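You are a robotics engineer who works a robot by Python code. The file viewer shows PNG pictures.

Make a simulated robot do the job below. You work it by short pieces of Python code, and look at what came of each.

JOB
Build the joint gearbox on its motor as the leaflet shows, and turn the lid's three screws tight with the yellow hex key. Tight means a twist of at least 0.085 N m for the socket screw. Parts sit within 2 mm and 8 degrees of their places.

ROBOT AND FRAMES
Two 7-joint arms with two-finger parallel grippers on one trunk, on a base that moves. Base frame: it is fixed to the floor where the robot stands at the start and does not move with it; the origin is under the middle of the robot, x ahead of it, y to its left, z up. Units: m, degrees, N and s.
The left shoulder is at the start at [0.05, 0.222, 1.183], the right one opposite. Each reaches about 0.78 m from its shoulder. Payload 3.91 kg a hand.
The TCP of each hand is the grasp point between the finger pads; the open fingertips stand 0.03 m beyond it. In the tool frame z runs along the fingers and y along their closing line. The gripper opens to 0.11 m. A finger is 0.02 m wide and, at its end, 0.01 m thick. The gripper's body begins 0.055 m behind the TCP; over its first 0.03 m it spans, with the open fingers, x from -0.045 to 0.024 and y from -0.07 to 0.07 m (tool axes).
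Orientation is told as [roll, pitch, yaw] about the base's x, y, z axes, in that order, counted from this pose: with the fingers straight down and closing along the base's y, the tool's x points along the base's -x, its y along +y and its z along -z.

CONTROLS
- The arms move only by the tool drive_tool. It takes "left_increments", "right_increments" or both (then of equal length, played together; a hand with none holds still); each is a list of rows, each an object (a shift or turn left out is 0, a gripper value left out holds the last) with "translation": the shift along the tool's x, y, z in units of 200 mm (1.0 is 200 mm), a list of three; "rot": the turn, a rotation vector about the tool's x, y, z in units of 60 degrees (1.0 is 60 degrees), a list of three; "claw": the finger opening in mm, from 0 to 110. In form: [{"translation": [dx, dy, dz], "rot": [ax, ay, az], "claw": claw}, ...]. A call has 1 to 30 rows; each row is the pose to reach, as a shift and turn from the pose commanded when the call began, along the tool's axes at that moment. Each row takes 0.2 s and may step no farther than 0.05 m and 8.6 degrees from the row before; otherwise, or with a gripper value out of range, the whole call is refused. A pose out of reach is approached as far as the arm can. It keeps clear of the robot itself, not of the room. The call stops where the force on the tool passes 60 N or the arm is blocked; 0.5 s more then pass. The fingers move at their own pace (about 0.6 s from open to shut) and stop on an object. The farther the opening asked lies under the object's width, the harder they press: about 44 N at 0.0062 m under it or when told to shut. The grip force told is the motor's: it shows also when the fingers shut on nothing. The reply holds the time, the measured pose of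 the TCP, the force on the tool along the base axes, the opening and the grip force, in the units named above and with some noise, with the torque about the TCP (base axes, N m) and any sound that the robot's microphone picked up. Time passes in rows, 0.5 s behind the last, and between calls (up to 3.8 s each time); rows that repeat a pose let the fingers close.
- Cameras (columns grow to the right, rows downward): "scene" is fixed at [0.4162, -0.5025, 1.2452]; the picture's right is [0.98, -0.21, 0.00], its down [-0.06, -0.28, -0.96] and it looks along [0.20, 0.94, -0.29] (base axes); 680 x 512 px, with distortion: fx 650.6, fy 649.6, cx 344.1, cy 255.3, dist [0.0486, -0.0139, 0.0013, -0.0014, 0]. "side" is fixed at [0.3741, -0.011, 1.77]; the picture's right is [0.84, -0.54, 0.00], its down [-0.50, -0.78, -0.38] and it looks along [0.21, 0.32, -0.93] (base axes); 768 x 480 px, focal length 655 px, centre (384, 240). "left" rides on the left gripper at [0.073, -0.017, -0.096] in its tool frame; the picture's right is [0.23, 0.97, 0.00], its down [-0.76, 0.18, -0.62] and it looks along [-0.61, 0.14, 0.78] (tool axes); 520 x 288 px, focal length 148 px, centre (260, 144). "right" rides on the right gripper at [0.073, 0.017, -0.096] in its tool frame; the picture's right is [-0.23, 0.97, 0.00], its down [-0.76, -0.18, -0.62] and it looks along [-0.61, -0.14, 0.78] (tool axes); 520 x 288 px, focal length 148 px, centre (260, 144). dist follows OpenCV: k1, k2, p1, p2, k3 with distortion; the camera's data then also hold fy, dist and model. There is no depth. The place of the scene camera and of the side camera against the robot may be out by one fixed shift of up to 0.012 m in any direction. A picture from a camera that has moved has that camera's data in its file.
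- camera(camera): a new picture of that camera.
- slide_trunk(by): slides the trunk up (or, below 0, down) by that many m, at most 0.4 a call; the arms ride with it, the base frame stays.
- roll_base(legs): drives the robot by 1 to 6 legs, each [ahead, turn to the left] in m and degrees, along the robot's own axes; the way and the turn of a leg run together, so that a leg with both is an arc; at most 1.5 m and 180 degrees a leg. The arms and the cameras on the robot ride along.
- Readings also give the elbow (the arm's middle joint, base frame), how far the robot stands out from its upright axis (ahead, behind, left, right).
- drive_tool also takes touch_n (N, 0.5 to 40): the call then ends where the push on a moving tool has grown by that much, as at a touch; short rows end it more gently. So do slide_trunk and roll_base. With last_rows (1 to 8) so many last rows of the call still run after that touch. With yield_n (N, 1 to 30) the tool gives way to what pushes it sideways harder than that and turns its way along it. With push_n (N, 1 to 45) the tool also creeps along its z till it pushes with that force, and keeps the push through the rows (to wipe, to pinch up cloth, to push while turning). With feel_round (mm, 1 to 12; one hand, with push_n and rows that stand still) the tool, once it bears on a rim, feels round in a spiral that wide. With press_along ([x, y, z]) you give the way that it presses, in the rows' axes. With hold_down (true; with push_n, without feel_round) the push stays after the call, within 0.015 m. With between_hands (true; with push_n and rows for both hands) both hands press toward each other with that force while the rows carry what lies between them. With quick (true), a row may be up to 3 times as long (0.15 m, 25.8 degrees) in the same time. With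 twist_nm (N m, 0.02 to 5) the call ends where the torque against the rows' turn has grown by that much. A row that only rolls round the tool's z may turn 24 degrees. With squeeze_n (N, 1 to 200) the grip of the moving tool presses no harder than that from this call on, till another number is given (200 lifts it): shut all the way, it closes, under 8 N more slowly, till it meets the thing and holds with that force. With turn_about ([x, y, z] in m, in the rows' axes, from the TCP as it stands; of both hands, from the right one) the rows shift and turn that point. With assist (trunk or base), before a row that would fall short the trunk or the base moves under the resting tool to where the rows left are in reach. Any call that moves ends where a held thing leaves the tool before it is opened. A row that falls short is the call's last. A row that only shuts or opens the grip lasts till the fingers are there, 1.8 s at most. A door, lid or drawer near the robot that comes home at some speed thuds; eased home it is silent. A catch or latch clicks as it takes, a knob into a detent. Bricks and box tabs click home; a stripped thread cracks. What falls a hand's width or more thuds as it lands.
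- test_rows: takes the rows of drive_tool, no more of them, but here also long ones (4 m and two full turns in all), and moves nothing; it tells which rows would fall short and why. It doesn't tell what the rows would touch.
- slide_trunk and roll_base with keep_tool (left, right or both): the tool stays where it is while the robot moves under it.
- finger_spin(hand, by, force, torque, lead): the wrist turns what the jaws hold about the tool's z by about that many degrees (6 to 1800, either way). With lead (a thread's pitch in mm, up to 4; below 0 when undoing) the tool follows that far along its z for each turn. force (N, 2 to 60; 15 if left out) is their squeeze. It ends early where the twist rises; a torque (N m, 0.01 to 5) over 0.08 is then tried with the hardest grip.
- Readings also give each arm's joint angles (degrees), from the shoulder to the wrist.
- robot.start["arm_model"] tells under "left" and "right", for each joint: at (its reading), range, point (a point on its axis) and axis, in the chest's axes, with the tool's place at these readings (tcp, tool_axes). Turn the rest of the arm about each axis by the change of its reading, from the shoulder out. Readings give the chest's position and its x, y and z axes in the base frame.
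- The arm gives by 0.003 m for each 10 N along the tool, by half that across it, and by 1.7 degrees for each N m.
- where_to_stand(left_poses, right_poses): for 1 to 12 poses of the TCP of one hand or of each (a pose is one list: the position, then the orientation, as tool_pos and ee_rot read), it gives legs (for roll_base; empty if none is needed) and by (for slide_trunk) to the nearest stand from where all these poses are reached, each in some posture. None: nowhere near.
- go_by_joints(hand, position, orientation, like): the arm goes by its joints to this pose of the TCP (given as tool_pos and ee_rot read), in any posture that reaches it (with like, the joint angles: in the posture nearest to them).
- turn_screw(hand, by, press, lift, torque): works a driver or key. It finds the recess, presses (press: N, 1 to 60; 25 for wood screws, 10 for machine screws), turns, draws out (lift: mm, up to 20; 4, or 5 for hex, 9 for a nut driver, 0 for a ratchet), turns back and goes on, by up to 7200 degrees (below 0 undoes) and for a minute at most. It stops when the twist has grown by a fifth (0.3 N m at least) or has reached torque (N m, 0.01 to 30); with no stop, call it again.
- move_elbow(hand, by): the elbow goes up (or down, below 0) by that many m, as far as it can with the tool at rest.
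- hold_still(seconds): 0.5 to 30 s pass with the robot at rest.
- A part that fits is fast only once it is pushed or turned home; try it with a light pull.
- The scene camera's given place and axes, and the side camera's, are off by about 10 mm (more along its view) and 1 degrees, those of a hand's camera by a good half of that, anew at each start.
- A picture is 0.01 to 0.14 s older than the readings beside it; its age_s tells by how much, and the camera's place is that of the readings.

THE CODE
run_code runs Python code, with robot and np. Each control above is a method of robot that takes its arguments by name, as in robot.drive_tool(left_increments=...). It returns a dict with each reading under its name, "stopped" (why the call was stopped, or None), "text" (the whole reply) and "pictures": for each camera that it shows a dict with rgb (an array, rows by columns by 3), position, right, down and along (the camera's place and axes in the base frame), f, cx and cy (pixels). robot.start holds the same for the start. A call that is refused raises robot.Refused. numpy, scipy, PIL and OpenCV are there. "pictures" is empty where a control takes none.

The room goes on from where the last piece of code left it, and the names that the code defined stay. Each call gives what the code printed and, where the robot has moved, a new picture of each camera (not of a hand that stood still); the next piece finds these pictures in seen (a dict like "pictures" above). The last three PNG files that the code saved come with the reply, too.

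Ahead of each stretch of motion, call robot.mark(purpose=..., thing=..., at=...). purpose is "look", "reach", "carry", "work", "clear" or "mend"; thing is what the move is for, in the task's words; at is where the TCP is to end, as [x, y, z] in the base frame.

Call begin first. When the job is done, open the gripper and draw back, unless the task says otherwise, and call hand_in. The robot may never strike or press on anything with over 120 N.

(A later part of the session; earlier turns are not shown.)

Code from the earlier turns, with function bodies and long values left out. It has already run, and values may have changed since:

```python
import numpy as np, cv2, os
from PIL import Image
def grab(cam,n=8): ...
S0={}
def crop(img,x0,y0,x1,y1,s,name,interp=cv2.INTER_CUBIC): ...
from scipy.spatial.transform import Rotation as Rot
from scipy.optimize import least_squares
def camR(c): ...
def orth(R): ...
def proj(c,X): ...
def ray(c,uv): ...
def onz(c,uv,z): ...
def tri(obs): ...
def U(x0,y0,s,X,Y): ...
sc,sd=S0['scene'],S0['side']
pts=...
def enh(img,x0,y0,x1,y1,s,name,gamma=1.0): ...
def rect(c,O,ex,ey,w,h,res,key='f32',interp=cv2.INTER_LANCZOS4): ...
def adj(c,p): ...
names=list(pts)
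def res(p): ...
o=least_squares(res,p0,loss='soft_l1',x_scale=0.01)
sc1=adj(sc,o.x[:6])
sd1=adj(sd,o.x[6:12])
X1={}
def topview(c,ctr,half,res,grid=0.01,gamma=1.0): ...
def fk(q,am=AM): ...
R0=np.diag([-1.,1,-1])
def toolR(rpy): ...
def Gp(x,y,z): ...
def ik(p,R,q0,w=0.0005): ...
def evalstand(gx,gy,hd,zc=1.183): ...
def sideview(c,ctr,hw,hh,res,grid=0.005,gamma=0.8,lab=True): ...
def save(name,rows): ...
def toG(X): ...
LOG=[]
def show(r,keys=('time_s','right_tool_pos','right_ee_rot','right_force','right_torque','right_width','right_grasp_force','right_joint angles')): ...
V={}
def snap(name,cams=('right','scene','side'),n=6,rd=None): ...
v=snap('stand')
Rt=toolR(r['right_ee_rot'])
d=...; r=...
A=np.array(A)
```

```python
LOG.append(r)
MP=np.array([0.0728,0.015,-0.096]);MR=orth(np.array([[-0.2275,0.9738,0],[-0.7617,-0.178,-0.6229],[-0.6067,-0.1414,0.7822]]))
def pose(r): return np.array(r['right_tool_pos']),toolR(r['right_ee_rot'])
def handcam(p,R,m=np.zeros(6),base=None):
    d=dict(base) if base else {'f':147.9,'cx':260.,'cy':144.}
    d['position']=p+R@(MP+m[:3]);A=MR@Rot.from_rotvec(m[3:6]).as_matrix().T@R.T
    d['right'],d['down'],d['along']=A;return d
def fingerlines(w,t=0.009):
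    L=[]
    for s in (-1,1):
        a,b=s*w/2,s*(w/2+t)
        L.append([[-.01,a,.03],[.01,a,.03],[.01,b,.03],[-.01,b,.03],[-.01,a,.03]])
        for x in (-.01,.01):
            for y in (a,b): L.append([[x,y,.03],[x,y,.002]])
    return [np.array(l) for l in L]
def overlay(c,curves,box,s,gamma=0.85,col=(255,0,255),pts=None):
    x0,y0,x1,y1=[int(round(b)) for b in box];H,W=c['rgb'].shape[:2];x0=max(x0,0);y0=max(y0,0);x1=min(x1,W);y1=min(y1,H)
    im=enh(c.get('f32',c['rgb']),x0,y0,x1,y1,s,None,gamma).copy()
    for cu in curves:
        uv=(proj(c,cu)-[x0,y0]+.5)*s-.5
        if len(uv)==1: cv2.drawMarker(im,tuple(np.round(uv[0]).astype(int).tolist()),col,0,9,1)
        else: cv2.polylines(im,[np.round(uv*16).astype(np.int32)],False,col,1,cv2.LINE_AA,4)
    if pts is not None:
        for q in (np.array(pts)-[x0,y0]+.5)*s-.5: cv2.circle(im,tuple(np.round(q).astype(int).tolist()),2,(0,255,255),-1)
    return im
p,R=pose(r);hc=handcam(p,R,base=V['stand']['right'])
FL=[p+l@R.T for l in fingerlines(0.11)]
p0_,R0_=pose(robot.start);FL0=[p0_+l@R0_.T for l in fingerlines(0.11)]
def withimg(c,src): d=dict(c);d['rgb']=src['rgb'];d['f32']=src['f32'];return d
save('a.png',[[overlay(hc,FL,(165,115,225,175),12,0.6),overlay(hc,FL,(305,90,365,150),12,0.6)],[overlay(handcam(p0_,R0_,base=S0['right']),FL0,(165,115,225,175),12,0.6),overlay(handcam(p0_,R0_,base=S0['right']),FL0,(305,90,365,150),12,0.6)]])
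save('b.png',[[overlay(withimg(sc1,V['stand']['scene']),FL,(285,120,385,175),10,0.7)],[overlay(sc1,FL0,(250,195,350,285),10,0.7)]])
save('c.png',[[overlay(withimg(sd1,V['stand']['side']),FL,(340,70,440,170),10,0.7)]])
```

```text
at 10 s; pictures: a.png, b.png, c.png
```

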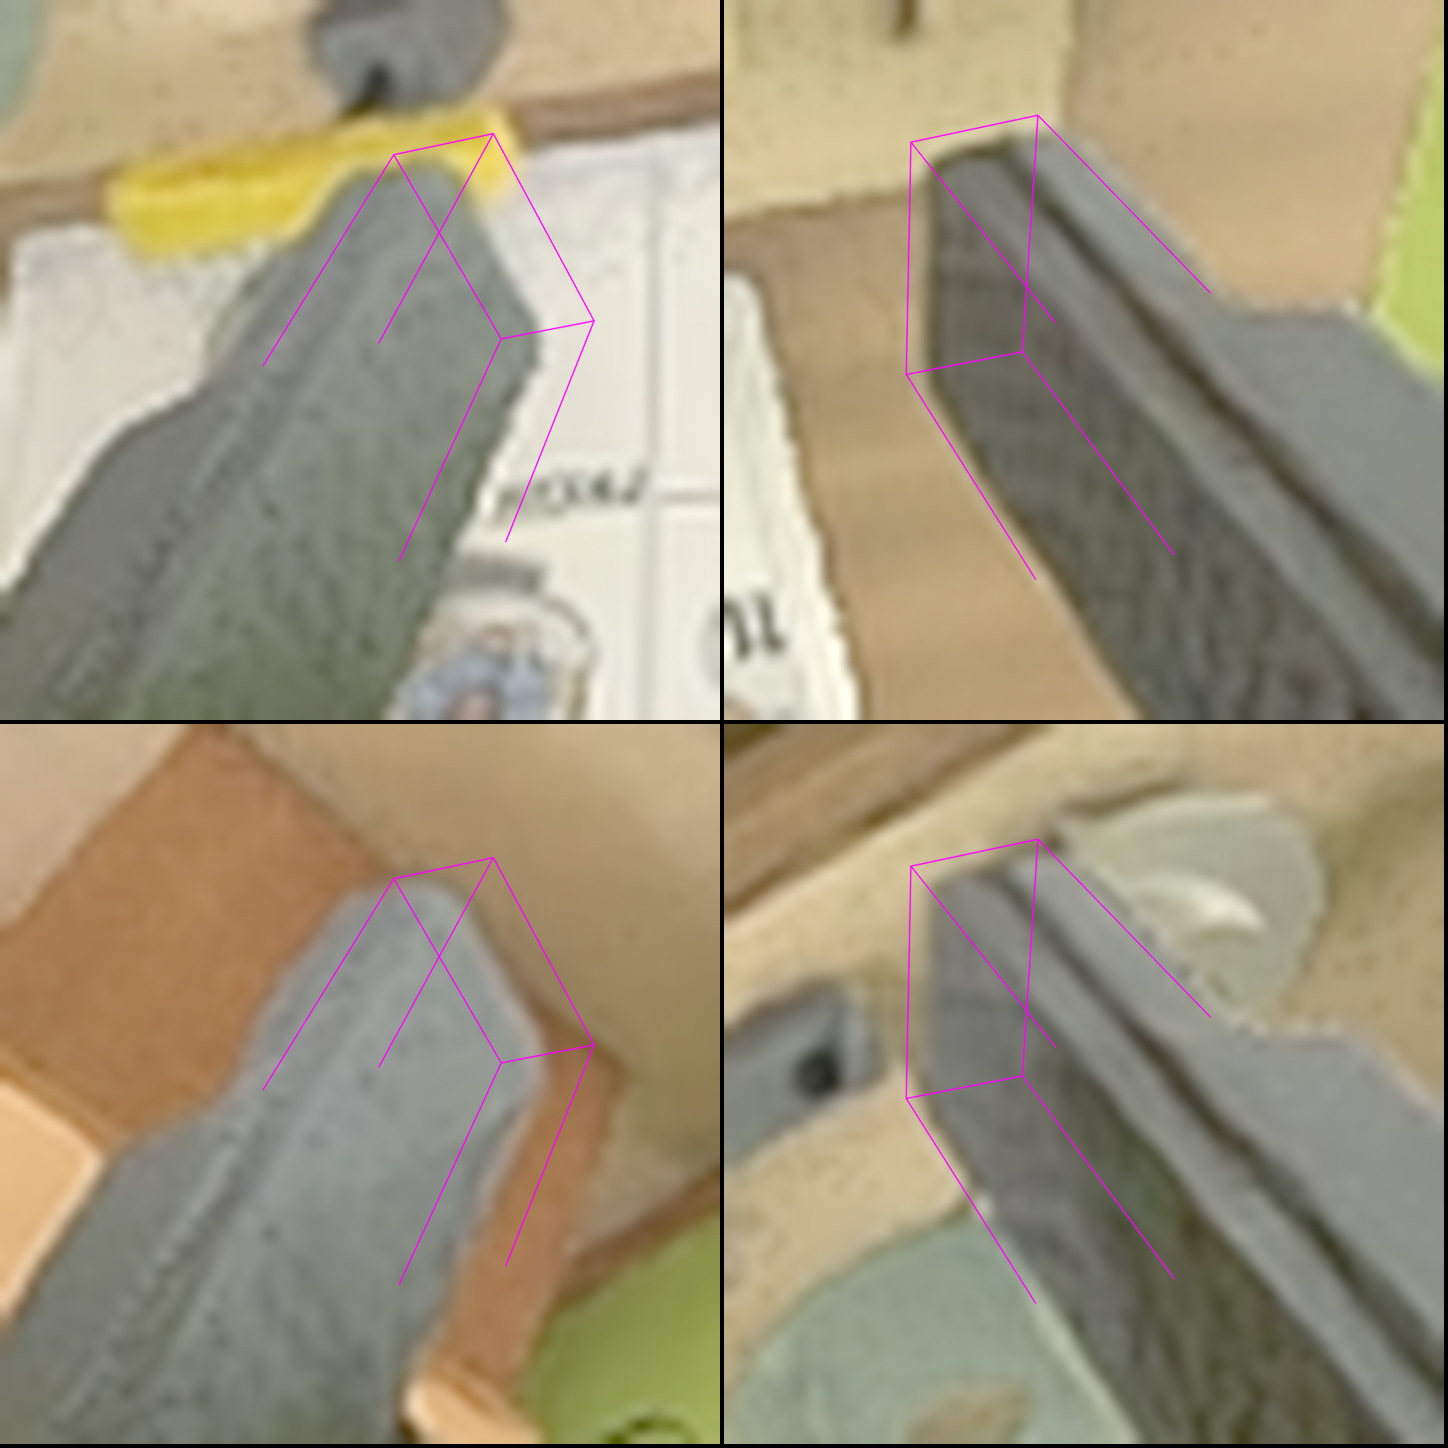

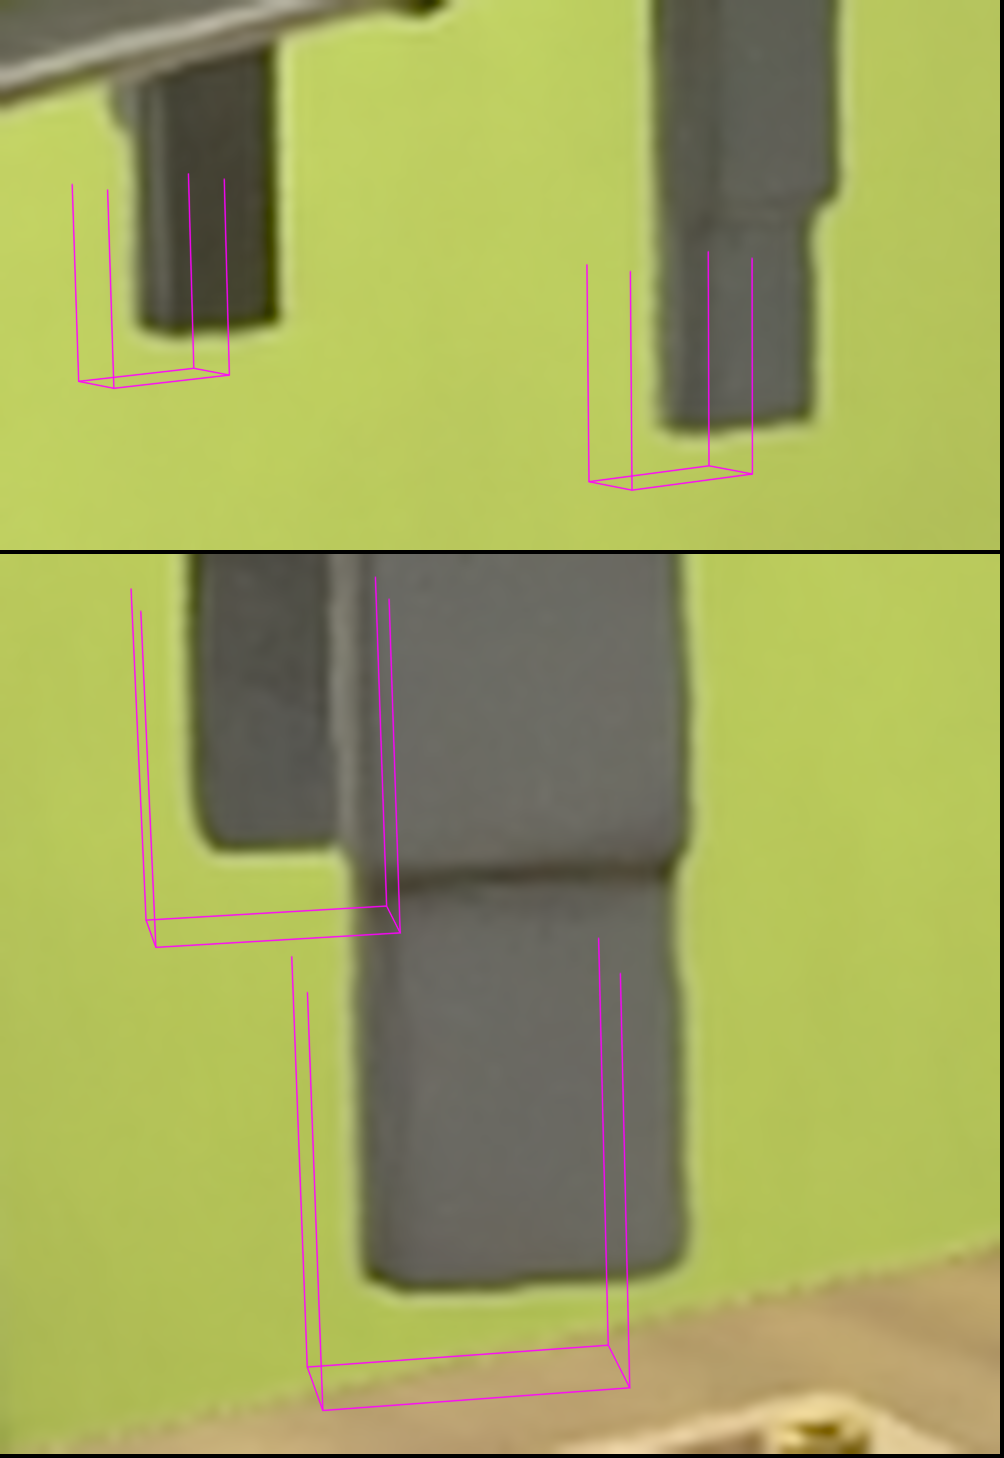

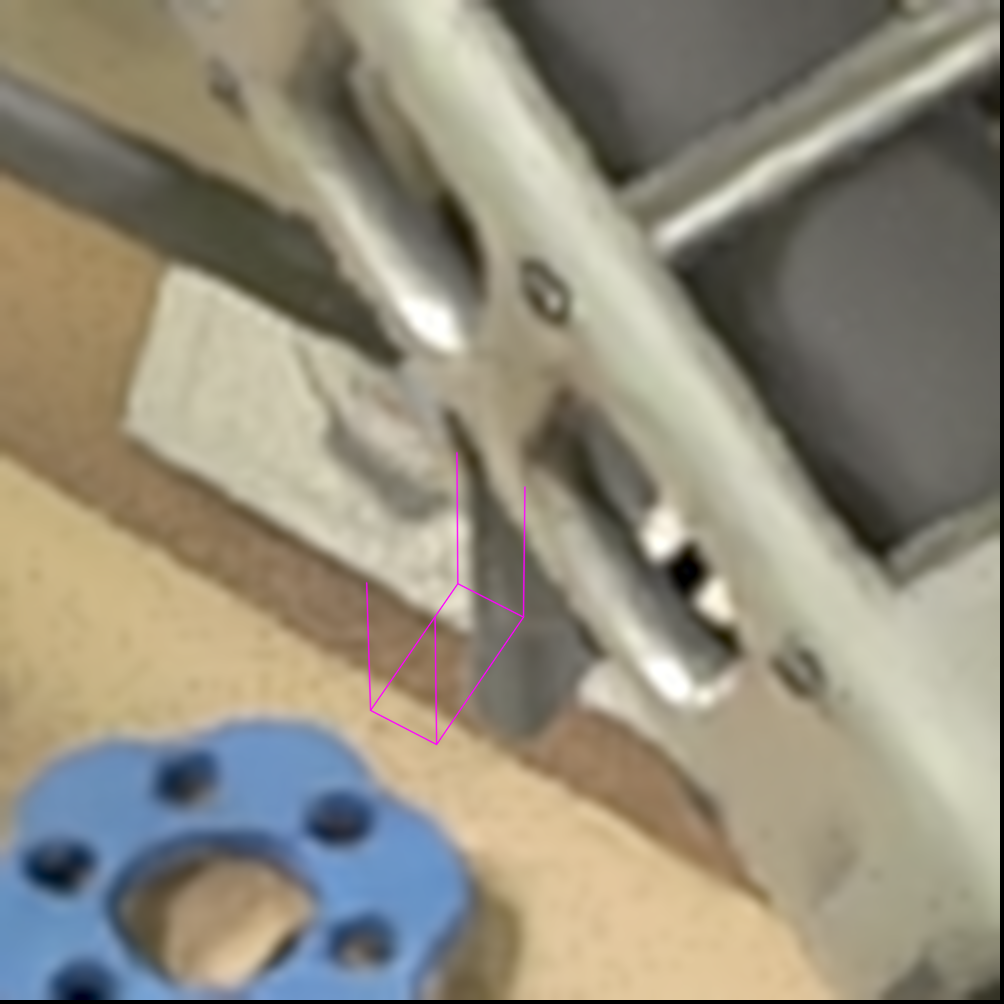

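```python
lib=r'''
import numpy as np, cv2
from scipy.ndimage import map_coordinates
EZ=np.array([0,0,1.])
def circ(c,r,th,A=None):
    A=np.eye(3) if A is None else A
    u=np.c_[np.cos(th),np.sin(th),0*th]@A.T; t=np.c_[-np.sin(th),np.cos(th),0*th]@A.T
    return np.array(c)+r*u,t
def seg(a,b,n):
    a=np.array(a,float);b=np.array(b,float);s=(np.arange(n)+.5)[:,None]/n
    return a+(b-a)*s,np.tile((b-a)/np.linalg.norm(b-a),(n,1))
def cyc(th,Rp,rp,e):
    # disc outline, valley at th=0
    x=Rp*np.cos(th)-e*np.cos(7*th);y=Rp*np.sin(th)-e*np.sin(7*th)
    dx=-Rp*np.sin(th)+7*e*np.sin(7*th);dy=Rp*np.cos(th)-7*e*np.cos(7*th);l=np.hypot(dx,dy);dx,dy=dx/l,dy/l
    return np.c_[x-rp*dy,y+rp*dx,0*th],np.c_[dx,dy,0*th]
def hit_cyl(X,cp,cyl,m=0):
    cx,cy,r,z0,z1=cyl;D=cp-X
    with np.errstate(all='ignore'):
        t0=(z0-m-X[:,2])/D[:,2];t1=(z1+m-X[:,2])/D[:,2]
    ta=np.clip(np.minimum(t0,t1),0,1);tb=np.clip(np.maximum(t0,t1),0,1)
    o=X[:,:2]-[cx,cy];t=np.clip(-(o*D[:,:2]).sum(1)/(D[:,:2]**2).sum(1),ta,tb)
    return (np.linalg.norm(o+t[:,None]*D[:,:2],axis=1)<r+m)&(tb>ta)
def hit_box(X,cp,box,m=0):
    p,R,lo,hi=box;o=(X-p)@R;D=(cp-X)@R
    with np.errstate(all='ignore'):
        a=(np.array(lo)-m-o)/D;b=(np.array(hi)+m-o)/D
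    ta=np.maximum(np.minimum(a,b).max(1),0);tb=np.minimum(np.maximum(a,b).min(1),1)
    return tb>ta
def edges(c,X,T,rng=2.0,sig=None,thr=8):
    im=c['f32'];u=proj(c,X);t=proj(c,X+1e-4*T)-u;t/=np.linalg.norm(t,axis=1)[:,None]+1e-12;n=np.c_[t[:,1],-t[:,0]]
    s=np.arange(-rng-1,rng+1.01,0.1);pr=0
    for k,w in((-.7,.3),(0,.4),(.7,.3)):
        q=u[:,None,:]+s[None,:,None]*n[:,None,:]+k*t[:,None,:]
        pr=pr+w*cv2.remap(im,q[...,0].astype(np.float32),q[...,1].astype(np.float32),cv2.INTER_CUBIC,borderMode=cv2.BORDER_REPLICATE)
    g=np.linalg.norm(pr[:,10:]-pr[:,:-10],axis=2);s=s[5:-5]
    g=cv2.GaussianBlur(g,(0,0),2,sigmaY=1e-6) if g.shape[0]>0 else g
    sig=sig or rng*0.7
    pk=np.zeros_like(g,bool);pk[:,1:-1]=(g[:,1:-1]>=g[:,:-2])&(g[:,1:-1]>g[:,2:])
    sc_=np.where(pk&(abs(s)<=rng),g*np.exp(-.5*(s/sig)**2),0);i=sc_.argmax(1);ar=np.arange(len(i));i=np.clip(i,1,len(s)-2)
    a,b,d=g[ar,i-1],g[ar,i],g[ar,i+1];off=s[i]+0.1*np.clip(0.5*(a-d)/(a-2*b+d-1e-9),-.5,.5)
    H,W=im.shape[:2];ok=(sc_.max(1)>0)&(b>thr)&(u[:,0]>3)&(u[:,0]<W-4)&(u[:,1]>3)&(u[:,1]<H-4)
    return u+off[:,None]*n,n,ok,b
'''
open('lib1.py','w').write(lib);exec(lib)
# first: point-based adjustment with the hand camera and the fingertips
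hp={'hubtop':U(60,20,8,587,279),'postC':U(60,20,8,832,305),'postA':U(60,20,8,1302,333),'scr1':U(60,20,8,386,277),'scr2':U(60,20,8,270,303),'scr3':U(60,20,8,153,327),
'brg2':U(60,20,8,343,448),'lidc':U(60,20,8,652,705),'red':U(60,20,8,872,573),'boardNR':U(60,20,8,28,185),'boardFR':U(60,20,8,618,913),'washer':U(225,0,10,242,475),'brg1':U(225,0,10,565,512),'boardFL':U(225,0,10,1082,1000)}
hp0={'washer':U(380,20,10,618,398),'brg1':U(380,20,10,1050,260),'postA':U(380,20,10,772,657),'postC':U(380,20,10,182,853),'scr1':U(270,85,12,517,412),'scr2':U(270,85,12,382,490),'scr3':U(270,85,12,248,568),'brg2':U(270,85,12,358,605),'lidc':U(270,85,12,667,760),'boardNR':U(270,85,12,82,478),'boardFR':U(270,85,12,488,1008)}
# finger silhouettes: (view,cam,finger sign,point,outward normal)
def nrm(a,b): d=np.array(b,float)-a;d/=np.linalg.norm(d);return np.array([d[1],-d[0]])
FO=[('stand','scene',1,U(285,120,10,137,300),[-1,0]),('stand','scene',1,U(285,120,10,281,300),[1,0]),('stand','scene',1,U(285,120,10,220,335),[0.1,.995]),
('stand','scene',-1,U(285,120,10,660,400),[-1,0]),('stand','scene',-1,U(285,120,10,816,400),[1,0]),('stand','scene',-1,U(285,120,10,750,433),[0.12,.993]),
('start','scene',1,U(250,195,10,194,800-554),[-1,0.03]),('start','scene',1,U(250,195,10,280,853-554),[0.05,1]),
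('start','scene',-1,U(250,195,10,360,1230-554),[-1,0.03]),('start','scene',-1,U(250,195,10,689,1230-554),[1,-0.03]),('start','scene',-1,U(250,195,10,530,1289-554),[0.07,1]),
('stand','side',-1,U(340,70,10,471,690),[-1,0]),('stand','side',-1,U(340,70,10,560,712),[0.82,0.57]),('stand','side',-1,U(340,70,10,500,730),[-0.45,0.89]),
('stand','right',-1,U(165,115,12,497,245),[0.88,-0.48]),('stand','right',-1,U(165,115,12,505,432),[0.93,0.37]),('stand','right',-1,U(165,115,12,395,165),[-0.2,-0.98]),
('stand','right',1,U(305,90,12,927-724,280),[-1,0]),('stand','right',1,U(305,90,12,985-724,472),[-0.85,0.53]),('stand','right',1,U(305,90,12,985-724,146),[-0.2,-0.98])]
def fverts(s,w,t,rho,dz=0,hw=0.01):
    return np.array([[x,s*y,0.03+dz-rho] for x in(-hw+rho,hw-rho) for y in(w/2+rho,w/2+t-rho)])
def supp(c,Xs,n,rho):
    n=np.array(n,float);n/=np.linalg.norm(n);u=proj(c,Xs);dep=(Xs-c['position'])@c['along'];du=(u-[c['cx'],c['cy']])@n/c['f']
    return (u@n+rho*c['f']/dep*np.sqrt(1+du**2)).max(),n
poses_={'start':pose(robot.start),'stand':pose(LOG[-1])}
def vp(name,d): p,R=poses_[name];return p+d[:3],Rot.from_rotvec(d[3:6]).as_matrix()@R
def res2(p,verb=False):
    a=adj(sc,p[:6]);b=adj(sd,p[6:12]);m=p[12:18];dv={'start':p[18:24],'stand':p[24:30]};dw,t,df=p[30:33];X=dict(zip(names,p[33:].reshape(-1,3)));r=[]
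    H={k:handcam(*vp(k,dv[k]),m) for k in dv}
    for h in H.values(): h['f']=147.9*(1+df)
    for k in names:
        w=1/1.0 if k.startswith('board') or k[0]=='l' and k!='lidc' else 1/0.3
        r+=list((proj(a,X[k])[0]-pts[k][0])*w)+list((proj(b,X[k])[0]-pts[k][1])*w)
        for vn,hh in(('stand',hp),('start',hp0)):
            if k in hh:
                e=proj(H[vn],X[k])[0]-hh[k];r+=list(e*w)
                if verb: print(vn,k,e.round(2))
    for vn,cn,s,uv,n in FO:
        pp,R=vp(vn,dv[vn]);c={'scene':a,'side':b,'right':H[vn]}[cn]
        h,n=supp(c,pp+fverts(s,0.11+dw,t,0.0012)@R.T,n,0.0012);r.append((h-n@uv)/0.3)
        if verb: print(vn,cn,s,round(h-n@uv,2))
    for g in (['boardNR','boardNL','boardFL','boardFR'],['postA','postB','postC'],['scr1','scr2','scr3'],['brg1','brg2']):
        z=np.array([X[k][2] for k in g]); r+=list((z-z.mean())/0.0003)
    r+=list(p[:3]/0.01)+list(p[3:6]/0.012)+list(p[6:9]/0.01)+list(p[9:12]/0.012)+list(m[:3]/0.005)+list(m[3:]/0.008)
    for d in dv.values(): r+=list(d[:3]/0.001)+list(d[3:]/0.002)
    r+=[dw/0.002,(t-0.009)/0.002,df/0.01]
    return np.array(r)
p0=np.r_[o.x[:12],np.zeros(18),0,0.009,0,np.concatenate([X1[k] for k in names])]
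o2=least_squares(res2,p0,loss='soft_l1',x_scale=0.01);res2(o2.x,True);print(o2.cost);print(o2.x[:30].reshape(5,6),o2.x[30:33])
X2=dict(zip(names,o2.x[33:].reshape(-1,3)))
for k in names: print(k,X2[k])
```

```text
stand washer [ 0.09 -0.09]
start washer [ 0.26 -0.07]
stand hubtop [ 0.13 -0.16]
stand red [-0.07 -0.16]
stand scr1 [-0.2   0.07]
start scr1 [0.52 0.21]
stand scr2 [-0.23  0.08]
start scr2 [0.  0.2]
stand scr3 [0.  0.2]
start scr3 [ 0.11 -0.17]
stand brg2 [ 0.24 -0.07]
start brg2 [0.08 0.13]
stand lidc [-0.21  0.05]
start lidc [-0.17  0.02]
stand postA [-0.18  0.06]
start postA [0.1 0.1]
stand postC [0.25 0.1 ]
start postC [-0.57  0.01]
stand boardNR [0.21 0.01]
start boardNR [-0.04 -0.56]
stand boardFL [-1.63  2.95]
stand brg1 [ 0.17 -0.67]
start brg1 [-0.16  0.03]
stand boardFR [ 1.39 -0.29]
start boardFR [-0.63 -0.75]
stand scene 1 0.13
stand scene 1 -0.03
stand scene 1 0.08
stand scene -1 0.07
stand scene -1 0.07
stand scene -1 -0.09
start scene 1 -0.3
start scene 1 -0.22
start scene -1 -0.22
start scene -1 -0.42
start scene -1 0.13
stand side -1 -0.07
stand side -1 -0.06
stand side -1 0.04
stand right -1 -0.15
stand right -1 0.35
stand right -1 0.03
stand right 1 -0.03
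stand right 1 0.14
stand right 1 0.36
26.34879307701459
[[-0.0027  0.0066 -0.0128  0.0058  0.0075  0.012 ]
 [-0.0026 -0.0016 -0.0011  0.0069  0.0035  0.0059]
 [-0.0019  0.0005  0.0047 -0.0013  0.0007 -0.0031]
 [-0.0003  0.0001  0.0001 -0.0005 -0.0015 -0.0002]
 [ 0.0003 -0.0001  0.     -0.0003  0.0016  0.0005]] [ 0.002   0.0091 -0.005 ]
washer [0.5341 0.3452 0.867 ]
hubtop [0.5912 0.1378 0.9072]
red [0.6651 0.174  0.872 ]
scr1 [0.6098 0.0715 0.8835]
scr2 [0.623  0.0403 0.8833]
scr3 [0.6361 0.009  0.8836]
brg2 [0.662  0.035  0.8724]
lidc [0.7199 0.1063 0.8829]
postA [0.5556 0.3091 0.9503]
postB [0.6449 0.2771 0.9504]
postC [0.5724 0.2156 0.9505]
shaft [0.5913 0.2677 0.9525]
boardNR [ 0.6142 -0.0252  0.8637]
boardNL [0.3961 0.4841 0.8638]
boardFL [0.6039 0.5737 0.8638]
brg1 [0.5236 0.4109 0.8724]
lTR [0.9496 0.2018 1.1153]
lBR [0.8102 0.1407 0.8588]
boardFR [0.8231 0.0632 0.8638]
at 10 s; pictures: none, as the robot has not moved
```

```python
from scipy.interpolate import CubicSpline, PchipInterpolator
CAL={'scene':o2.x[:6].copy(),'side':o2.x[6:12].copy(),'m':o2.x[12:18].copy(),'df':o2.x[32]}
sc2=adj(sc,CAL['scene']);sd2=adj(sd,CAL['side'])
C=(X2['postA']+X2['postB']+X2['postC'])/3
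ga=np.mean([np.arctan2(*(X2[k]-C)[1::-1])-np.radians(a) for k,a in(('postA',197.143),('postB',77.143),('postC',-42.857))]);print(np.degrees(ga),C)
GX=np.array([np.cos(ga),np.sin(ga),0]);GY=np.array([-np.sin(ga),np.cos(ga),0]);GA=np.degrees(ga)
camh=tri([(sc2,U(350,330,6,692,398)),(sd2,U(430,230,7,600,517))])[0];print('cam hole',camh,toG(camh),'lid',toG(X2['lidc']))
def YR(yaw): return toolR([0,0,yaw])
def yawof(R): return np.degrees(np.arctan2(-R[0,1],R[1,1]))
def plan(wps,p0,R0_,yaw0,claw0,v=0.04,w=7.5,nmin=2,ease=True):
    # wps: (pos, yaw or (yaw,tiltvec), claw); smooth path through them
    rot0=Rot.from_matrix(R0_@YR(yaw0).T).as_rotvec()
    K=[np.r_[p0,yaw0,rot0,claw0]]
    for q in wps:
        y=q[1] if len(q)>1 and q[1] is not None else K[-1][3]
        tl=np.zeros(3)
        if isinstance(y,tuple): y,tl=y
        K.append(np.r_[q[0],y,tl,q[2] if len(q)>2 and q[2] is not None else K[-1][7]])
    K=np.array(K);dl=np.maximum.reduce([np.linalg.norm(np.diff(K[:,:3],axis=0),axis=1)/v,(abs(np.diff(K[:,3]))+np.degrees(np.linalg.norm(np.diff(K[:,4:7],axis=0),axis=1)))/w,np.full(len(K)-1,1e-3)])
    s=np.r_[0,np.cumsum(dl)];f=PchipInterpolator(s,K)
    for n in range(max(nmin,int(np.ceil(s[-1]))),200):
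        sp=np.ones(n)
        if ease and n>=5: sp[0]=sp[-1]=0.35;sp[1]=sp[-2]=0.75
        Q=f(np.cumsum(sp)/sp.sum()*s[-1]);Q_=np.vstack([K[0],Q])
        if np.linalg.norm(np.diff(Q_[:,:3],axis=0),axis=1).max()<=min(v*1.15,0.049) and (abs(np.diff(Q_[:,3]))+np.degrees(np.linalg.norm(np.diff(Q_[:,4:7],axis=0),axis=1))).max()<=min(w*1.1,8.4): break
    return [(q[:3],Rot.from_rotvec(q[4:7]).as_matrix()@YR(q[3]),q[7]) for q in Q],K[-1]
def torows(path,p0,R0_,claw=True):
    rows=[]
    for p,R,c in path:
        d={'translation':(R0_.T@(p-p0)/0.2).tolist(),'rot':(Rot.from_matrix(R0_.T@R).as_rotvec()/np.radians(60)).tolist()}
        if claw and c is not None: d['claw']=float(np.clip(c,0,110))
        rows.append(d)
    return rows
ST={'claw':110.,'yaw':26.2}
def curyaw():
    y=yawof(pose(LOG[-1])[1]);return y+360*round((ST['yaw']-y)/360)
def move(wps,v=0.04,w=7.5,nmin=2,frm=None,test=False,ease=True,**kw):
    p0,R0_=frm if frm is not None else pose(LOG[-1])
    path,last=plan(wps,p0,R0_,curyaw(),ST['claw'],v,w,nmin,ease)
    useclaw=any(len(q)>2 and q[2] is not None for q in wps)
    if test:
        print(len(path),robot.test_rows(right_increments=torows(path[:30] if len(path)<=30 else path[1::2],p0,R0_,useclaw))['text']);return path
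    while path:
        n=len(path) if len(path)<=30 else int(np.ceil(len(path)/np.ceil(len(path)/30)))
        r=robot.drive_tool(right_increments=torows(path[:n],p0,R0_,useclaw),**kw);LOG.append(r)
        p0,R0_=path[n-1][:2];ST['yaw']=ST['yaw']+((yawof(R0_)-ST['yaw']+180)%360-180) if len(path)>n else last[3];path=path[n:]
        if r['stopped']: break
    ST['claw']=last[7];show(r);return r
lidc=X2['lidc'].copy();u_push=(lidc-camh)*[1,1,0];dist=np.linalg.norm(u_push);u_push/=dist
yaw_push=np.degrees(np.arctan2(u_push[1],u_push[0]));print(dist,yaw_push)
pre=lidc-u_push*0.077;pre[2]=0.945
wps=[(Gp(0.09,0.0,1.05),yaw_push+8,50),(pre,yaw_push,34)]
_=move(wps,test=True)
```

```text
-66.88676838057522 [0.591  0.2673 0.9504]
cam hole [0.6704 0.1185 0.8718] [0.168  0.0147 0.8718] lid [0.1987 0.0554 0.8829]
0.05098179146923286 -13.902107376741547
10 every row is in reach
at 10 s; pictures: scene, side
```

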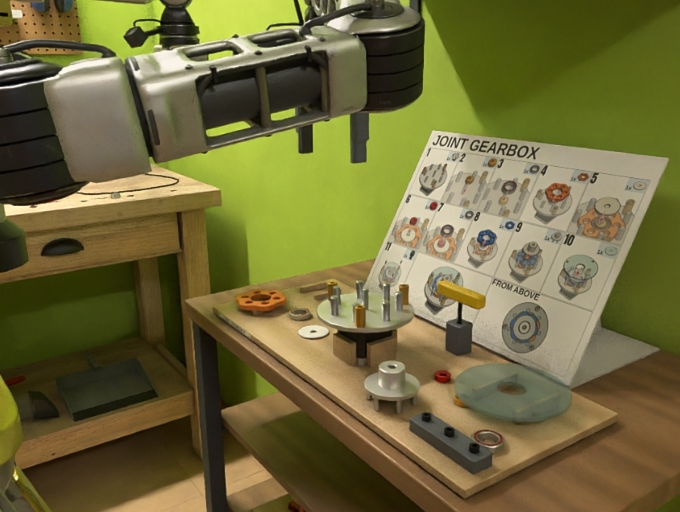

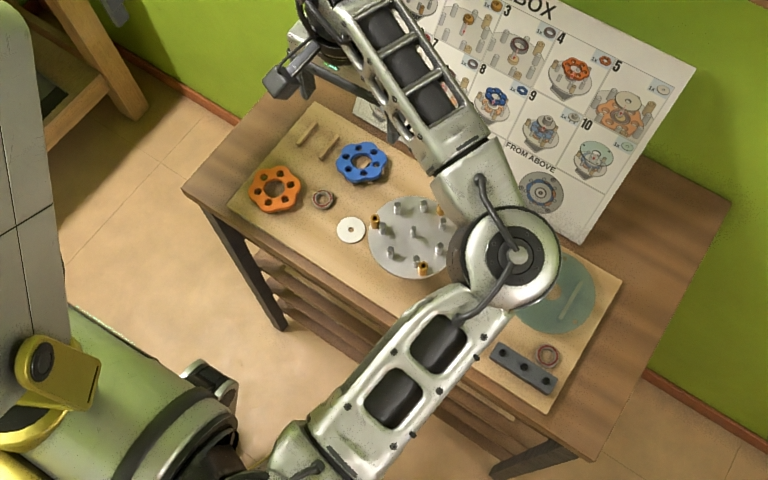

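```python
def mark(purpose,thing,at): robot.mark(purpose=purpose,thing=thing,at=[round(float(a),4) for a in at])
mark('reach','brass cam',pre)
r=move(wps)
print(pre, r['right_elbow'],r['chest position'])
v=snap('pre1')
def given_pose(d):
    R=orth(camR(d)).T@MR; return np.array(d['position'])-R@MP,R
gp,gR=given_pose(v['right']);print(gp,Rot.from_matrix(gR@R0.T).as_euler('xyz',degrees=True))
Image.fromarray(enh(v['right']['f32'],180,40,340,190,8,None,0.85)).save('a.png')
```

```text
None | time_s=12.3 tool_pos=[0.6441, 0.1245, 0.9437] ee_rot=[0.0, 0.0, -13.8] force=[-0.1, 1.3, -0.4] torque=[-0.02, 0.01, -0.02] width=0.0338 grasp_force=0.1 joint angles=[85.3, 63.8, -94.4, 106.7, -94.4, 82.4, -96.8]
    ["right joints allow a turn about the tool's z of: [270.0, -70.0]"]
[0.6452 0.1248 0.945 ] [0.5253, -0.1348, 1.1738] [0.1342, 0.2082, 1.1872]
[0.6455 0.126  0.9445] [ -0.0031  -0.0116 -13.8137]
at 12 s; pictures: scene, right, side, a.png
```

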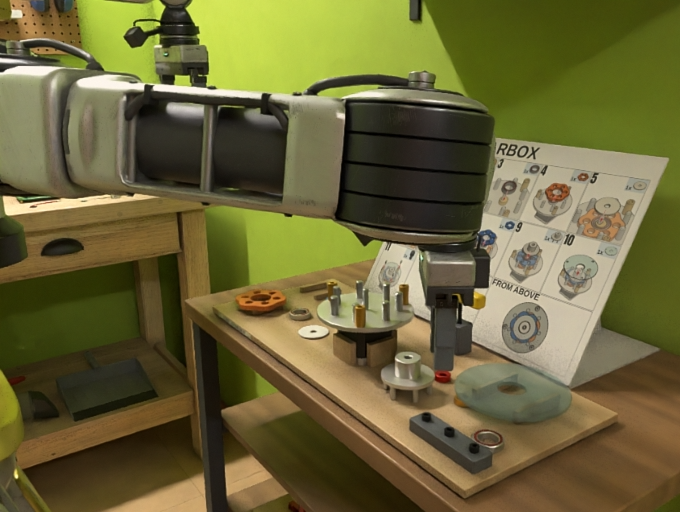

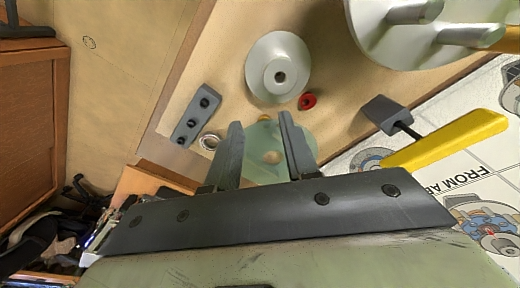

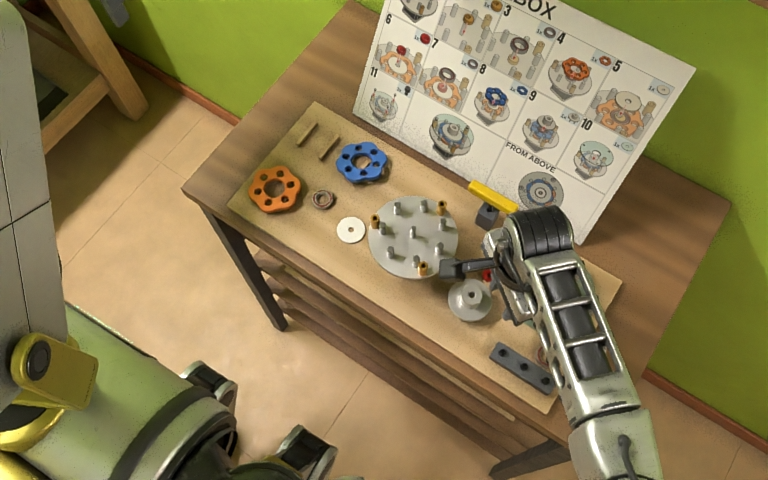

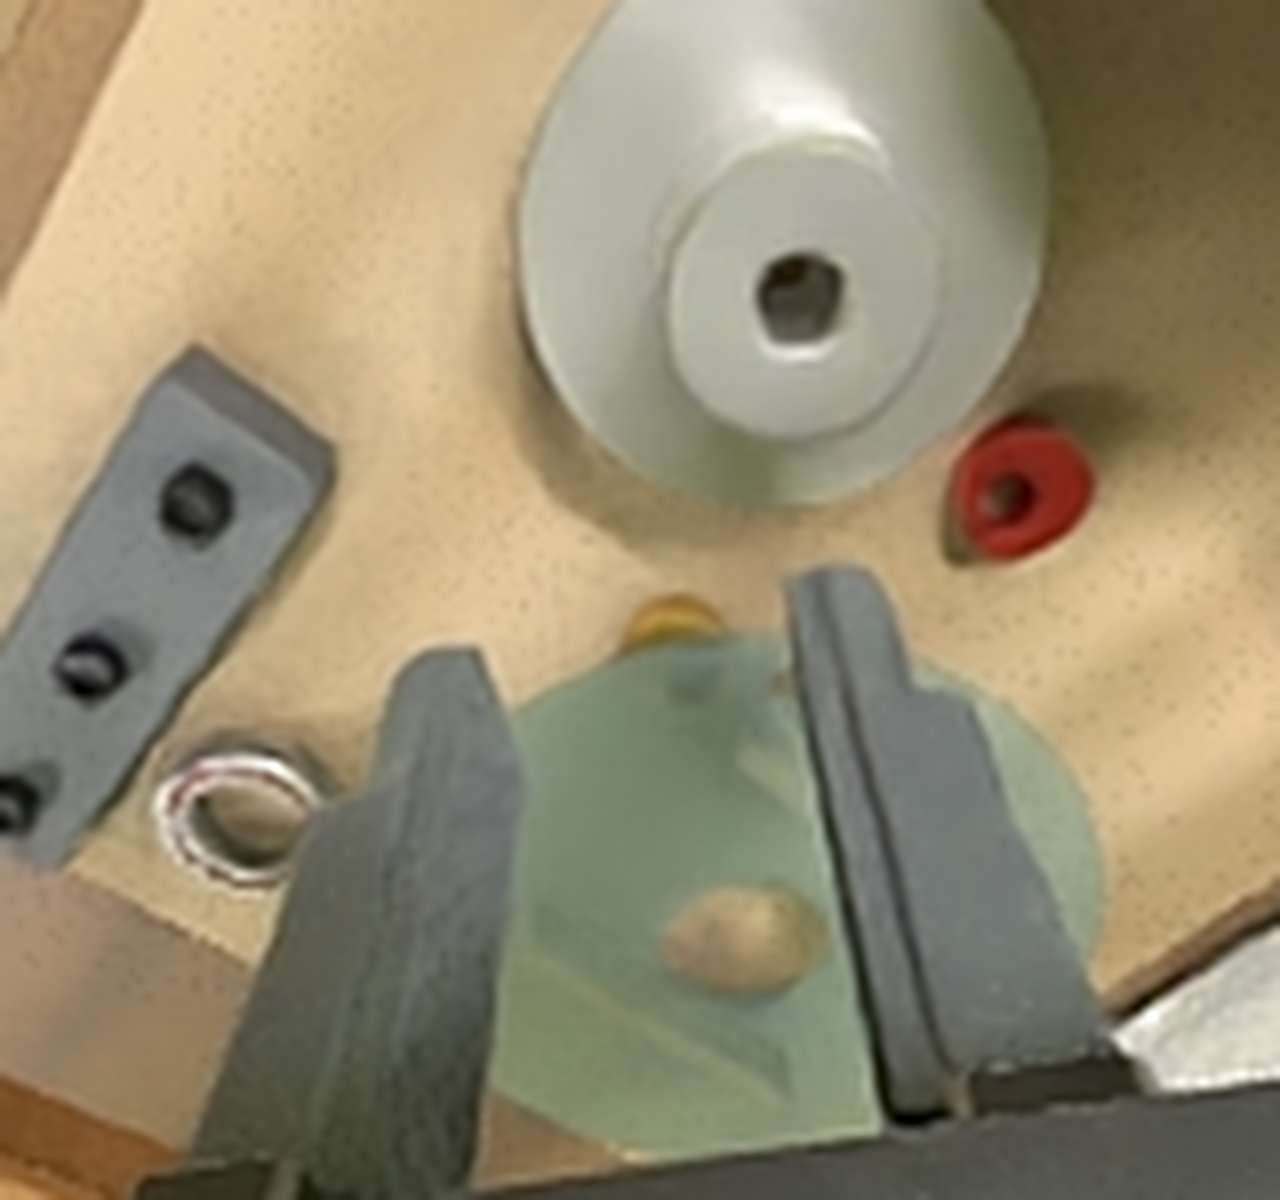

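```python
v=V['pre1']
a=np.abs(v['scene']['f32']-S0['scene']['f32']).sum(2);b=np.abs(v['side']['f32']-S0['side']['f32']).sum(2)
save('a.png',[[enh(np.dstack([a]*3)*2,210,260,630,500,3,None)],[enh(np.dstack([b]*3)*2,220,90,640,420,3,None)]])
save('b.png',[[enh(v['scene']['f32'],370,335,480,420,10,None,0.7)]])
save('c.png',[[enh(v['side']['f32'],435,255,535,335,10,None,0.7)]])
```

```text
at 12 s; pictures: a.png, b.png, c.png
```

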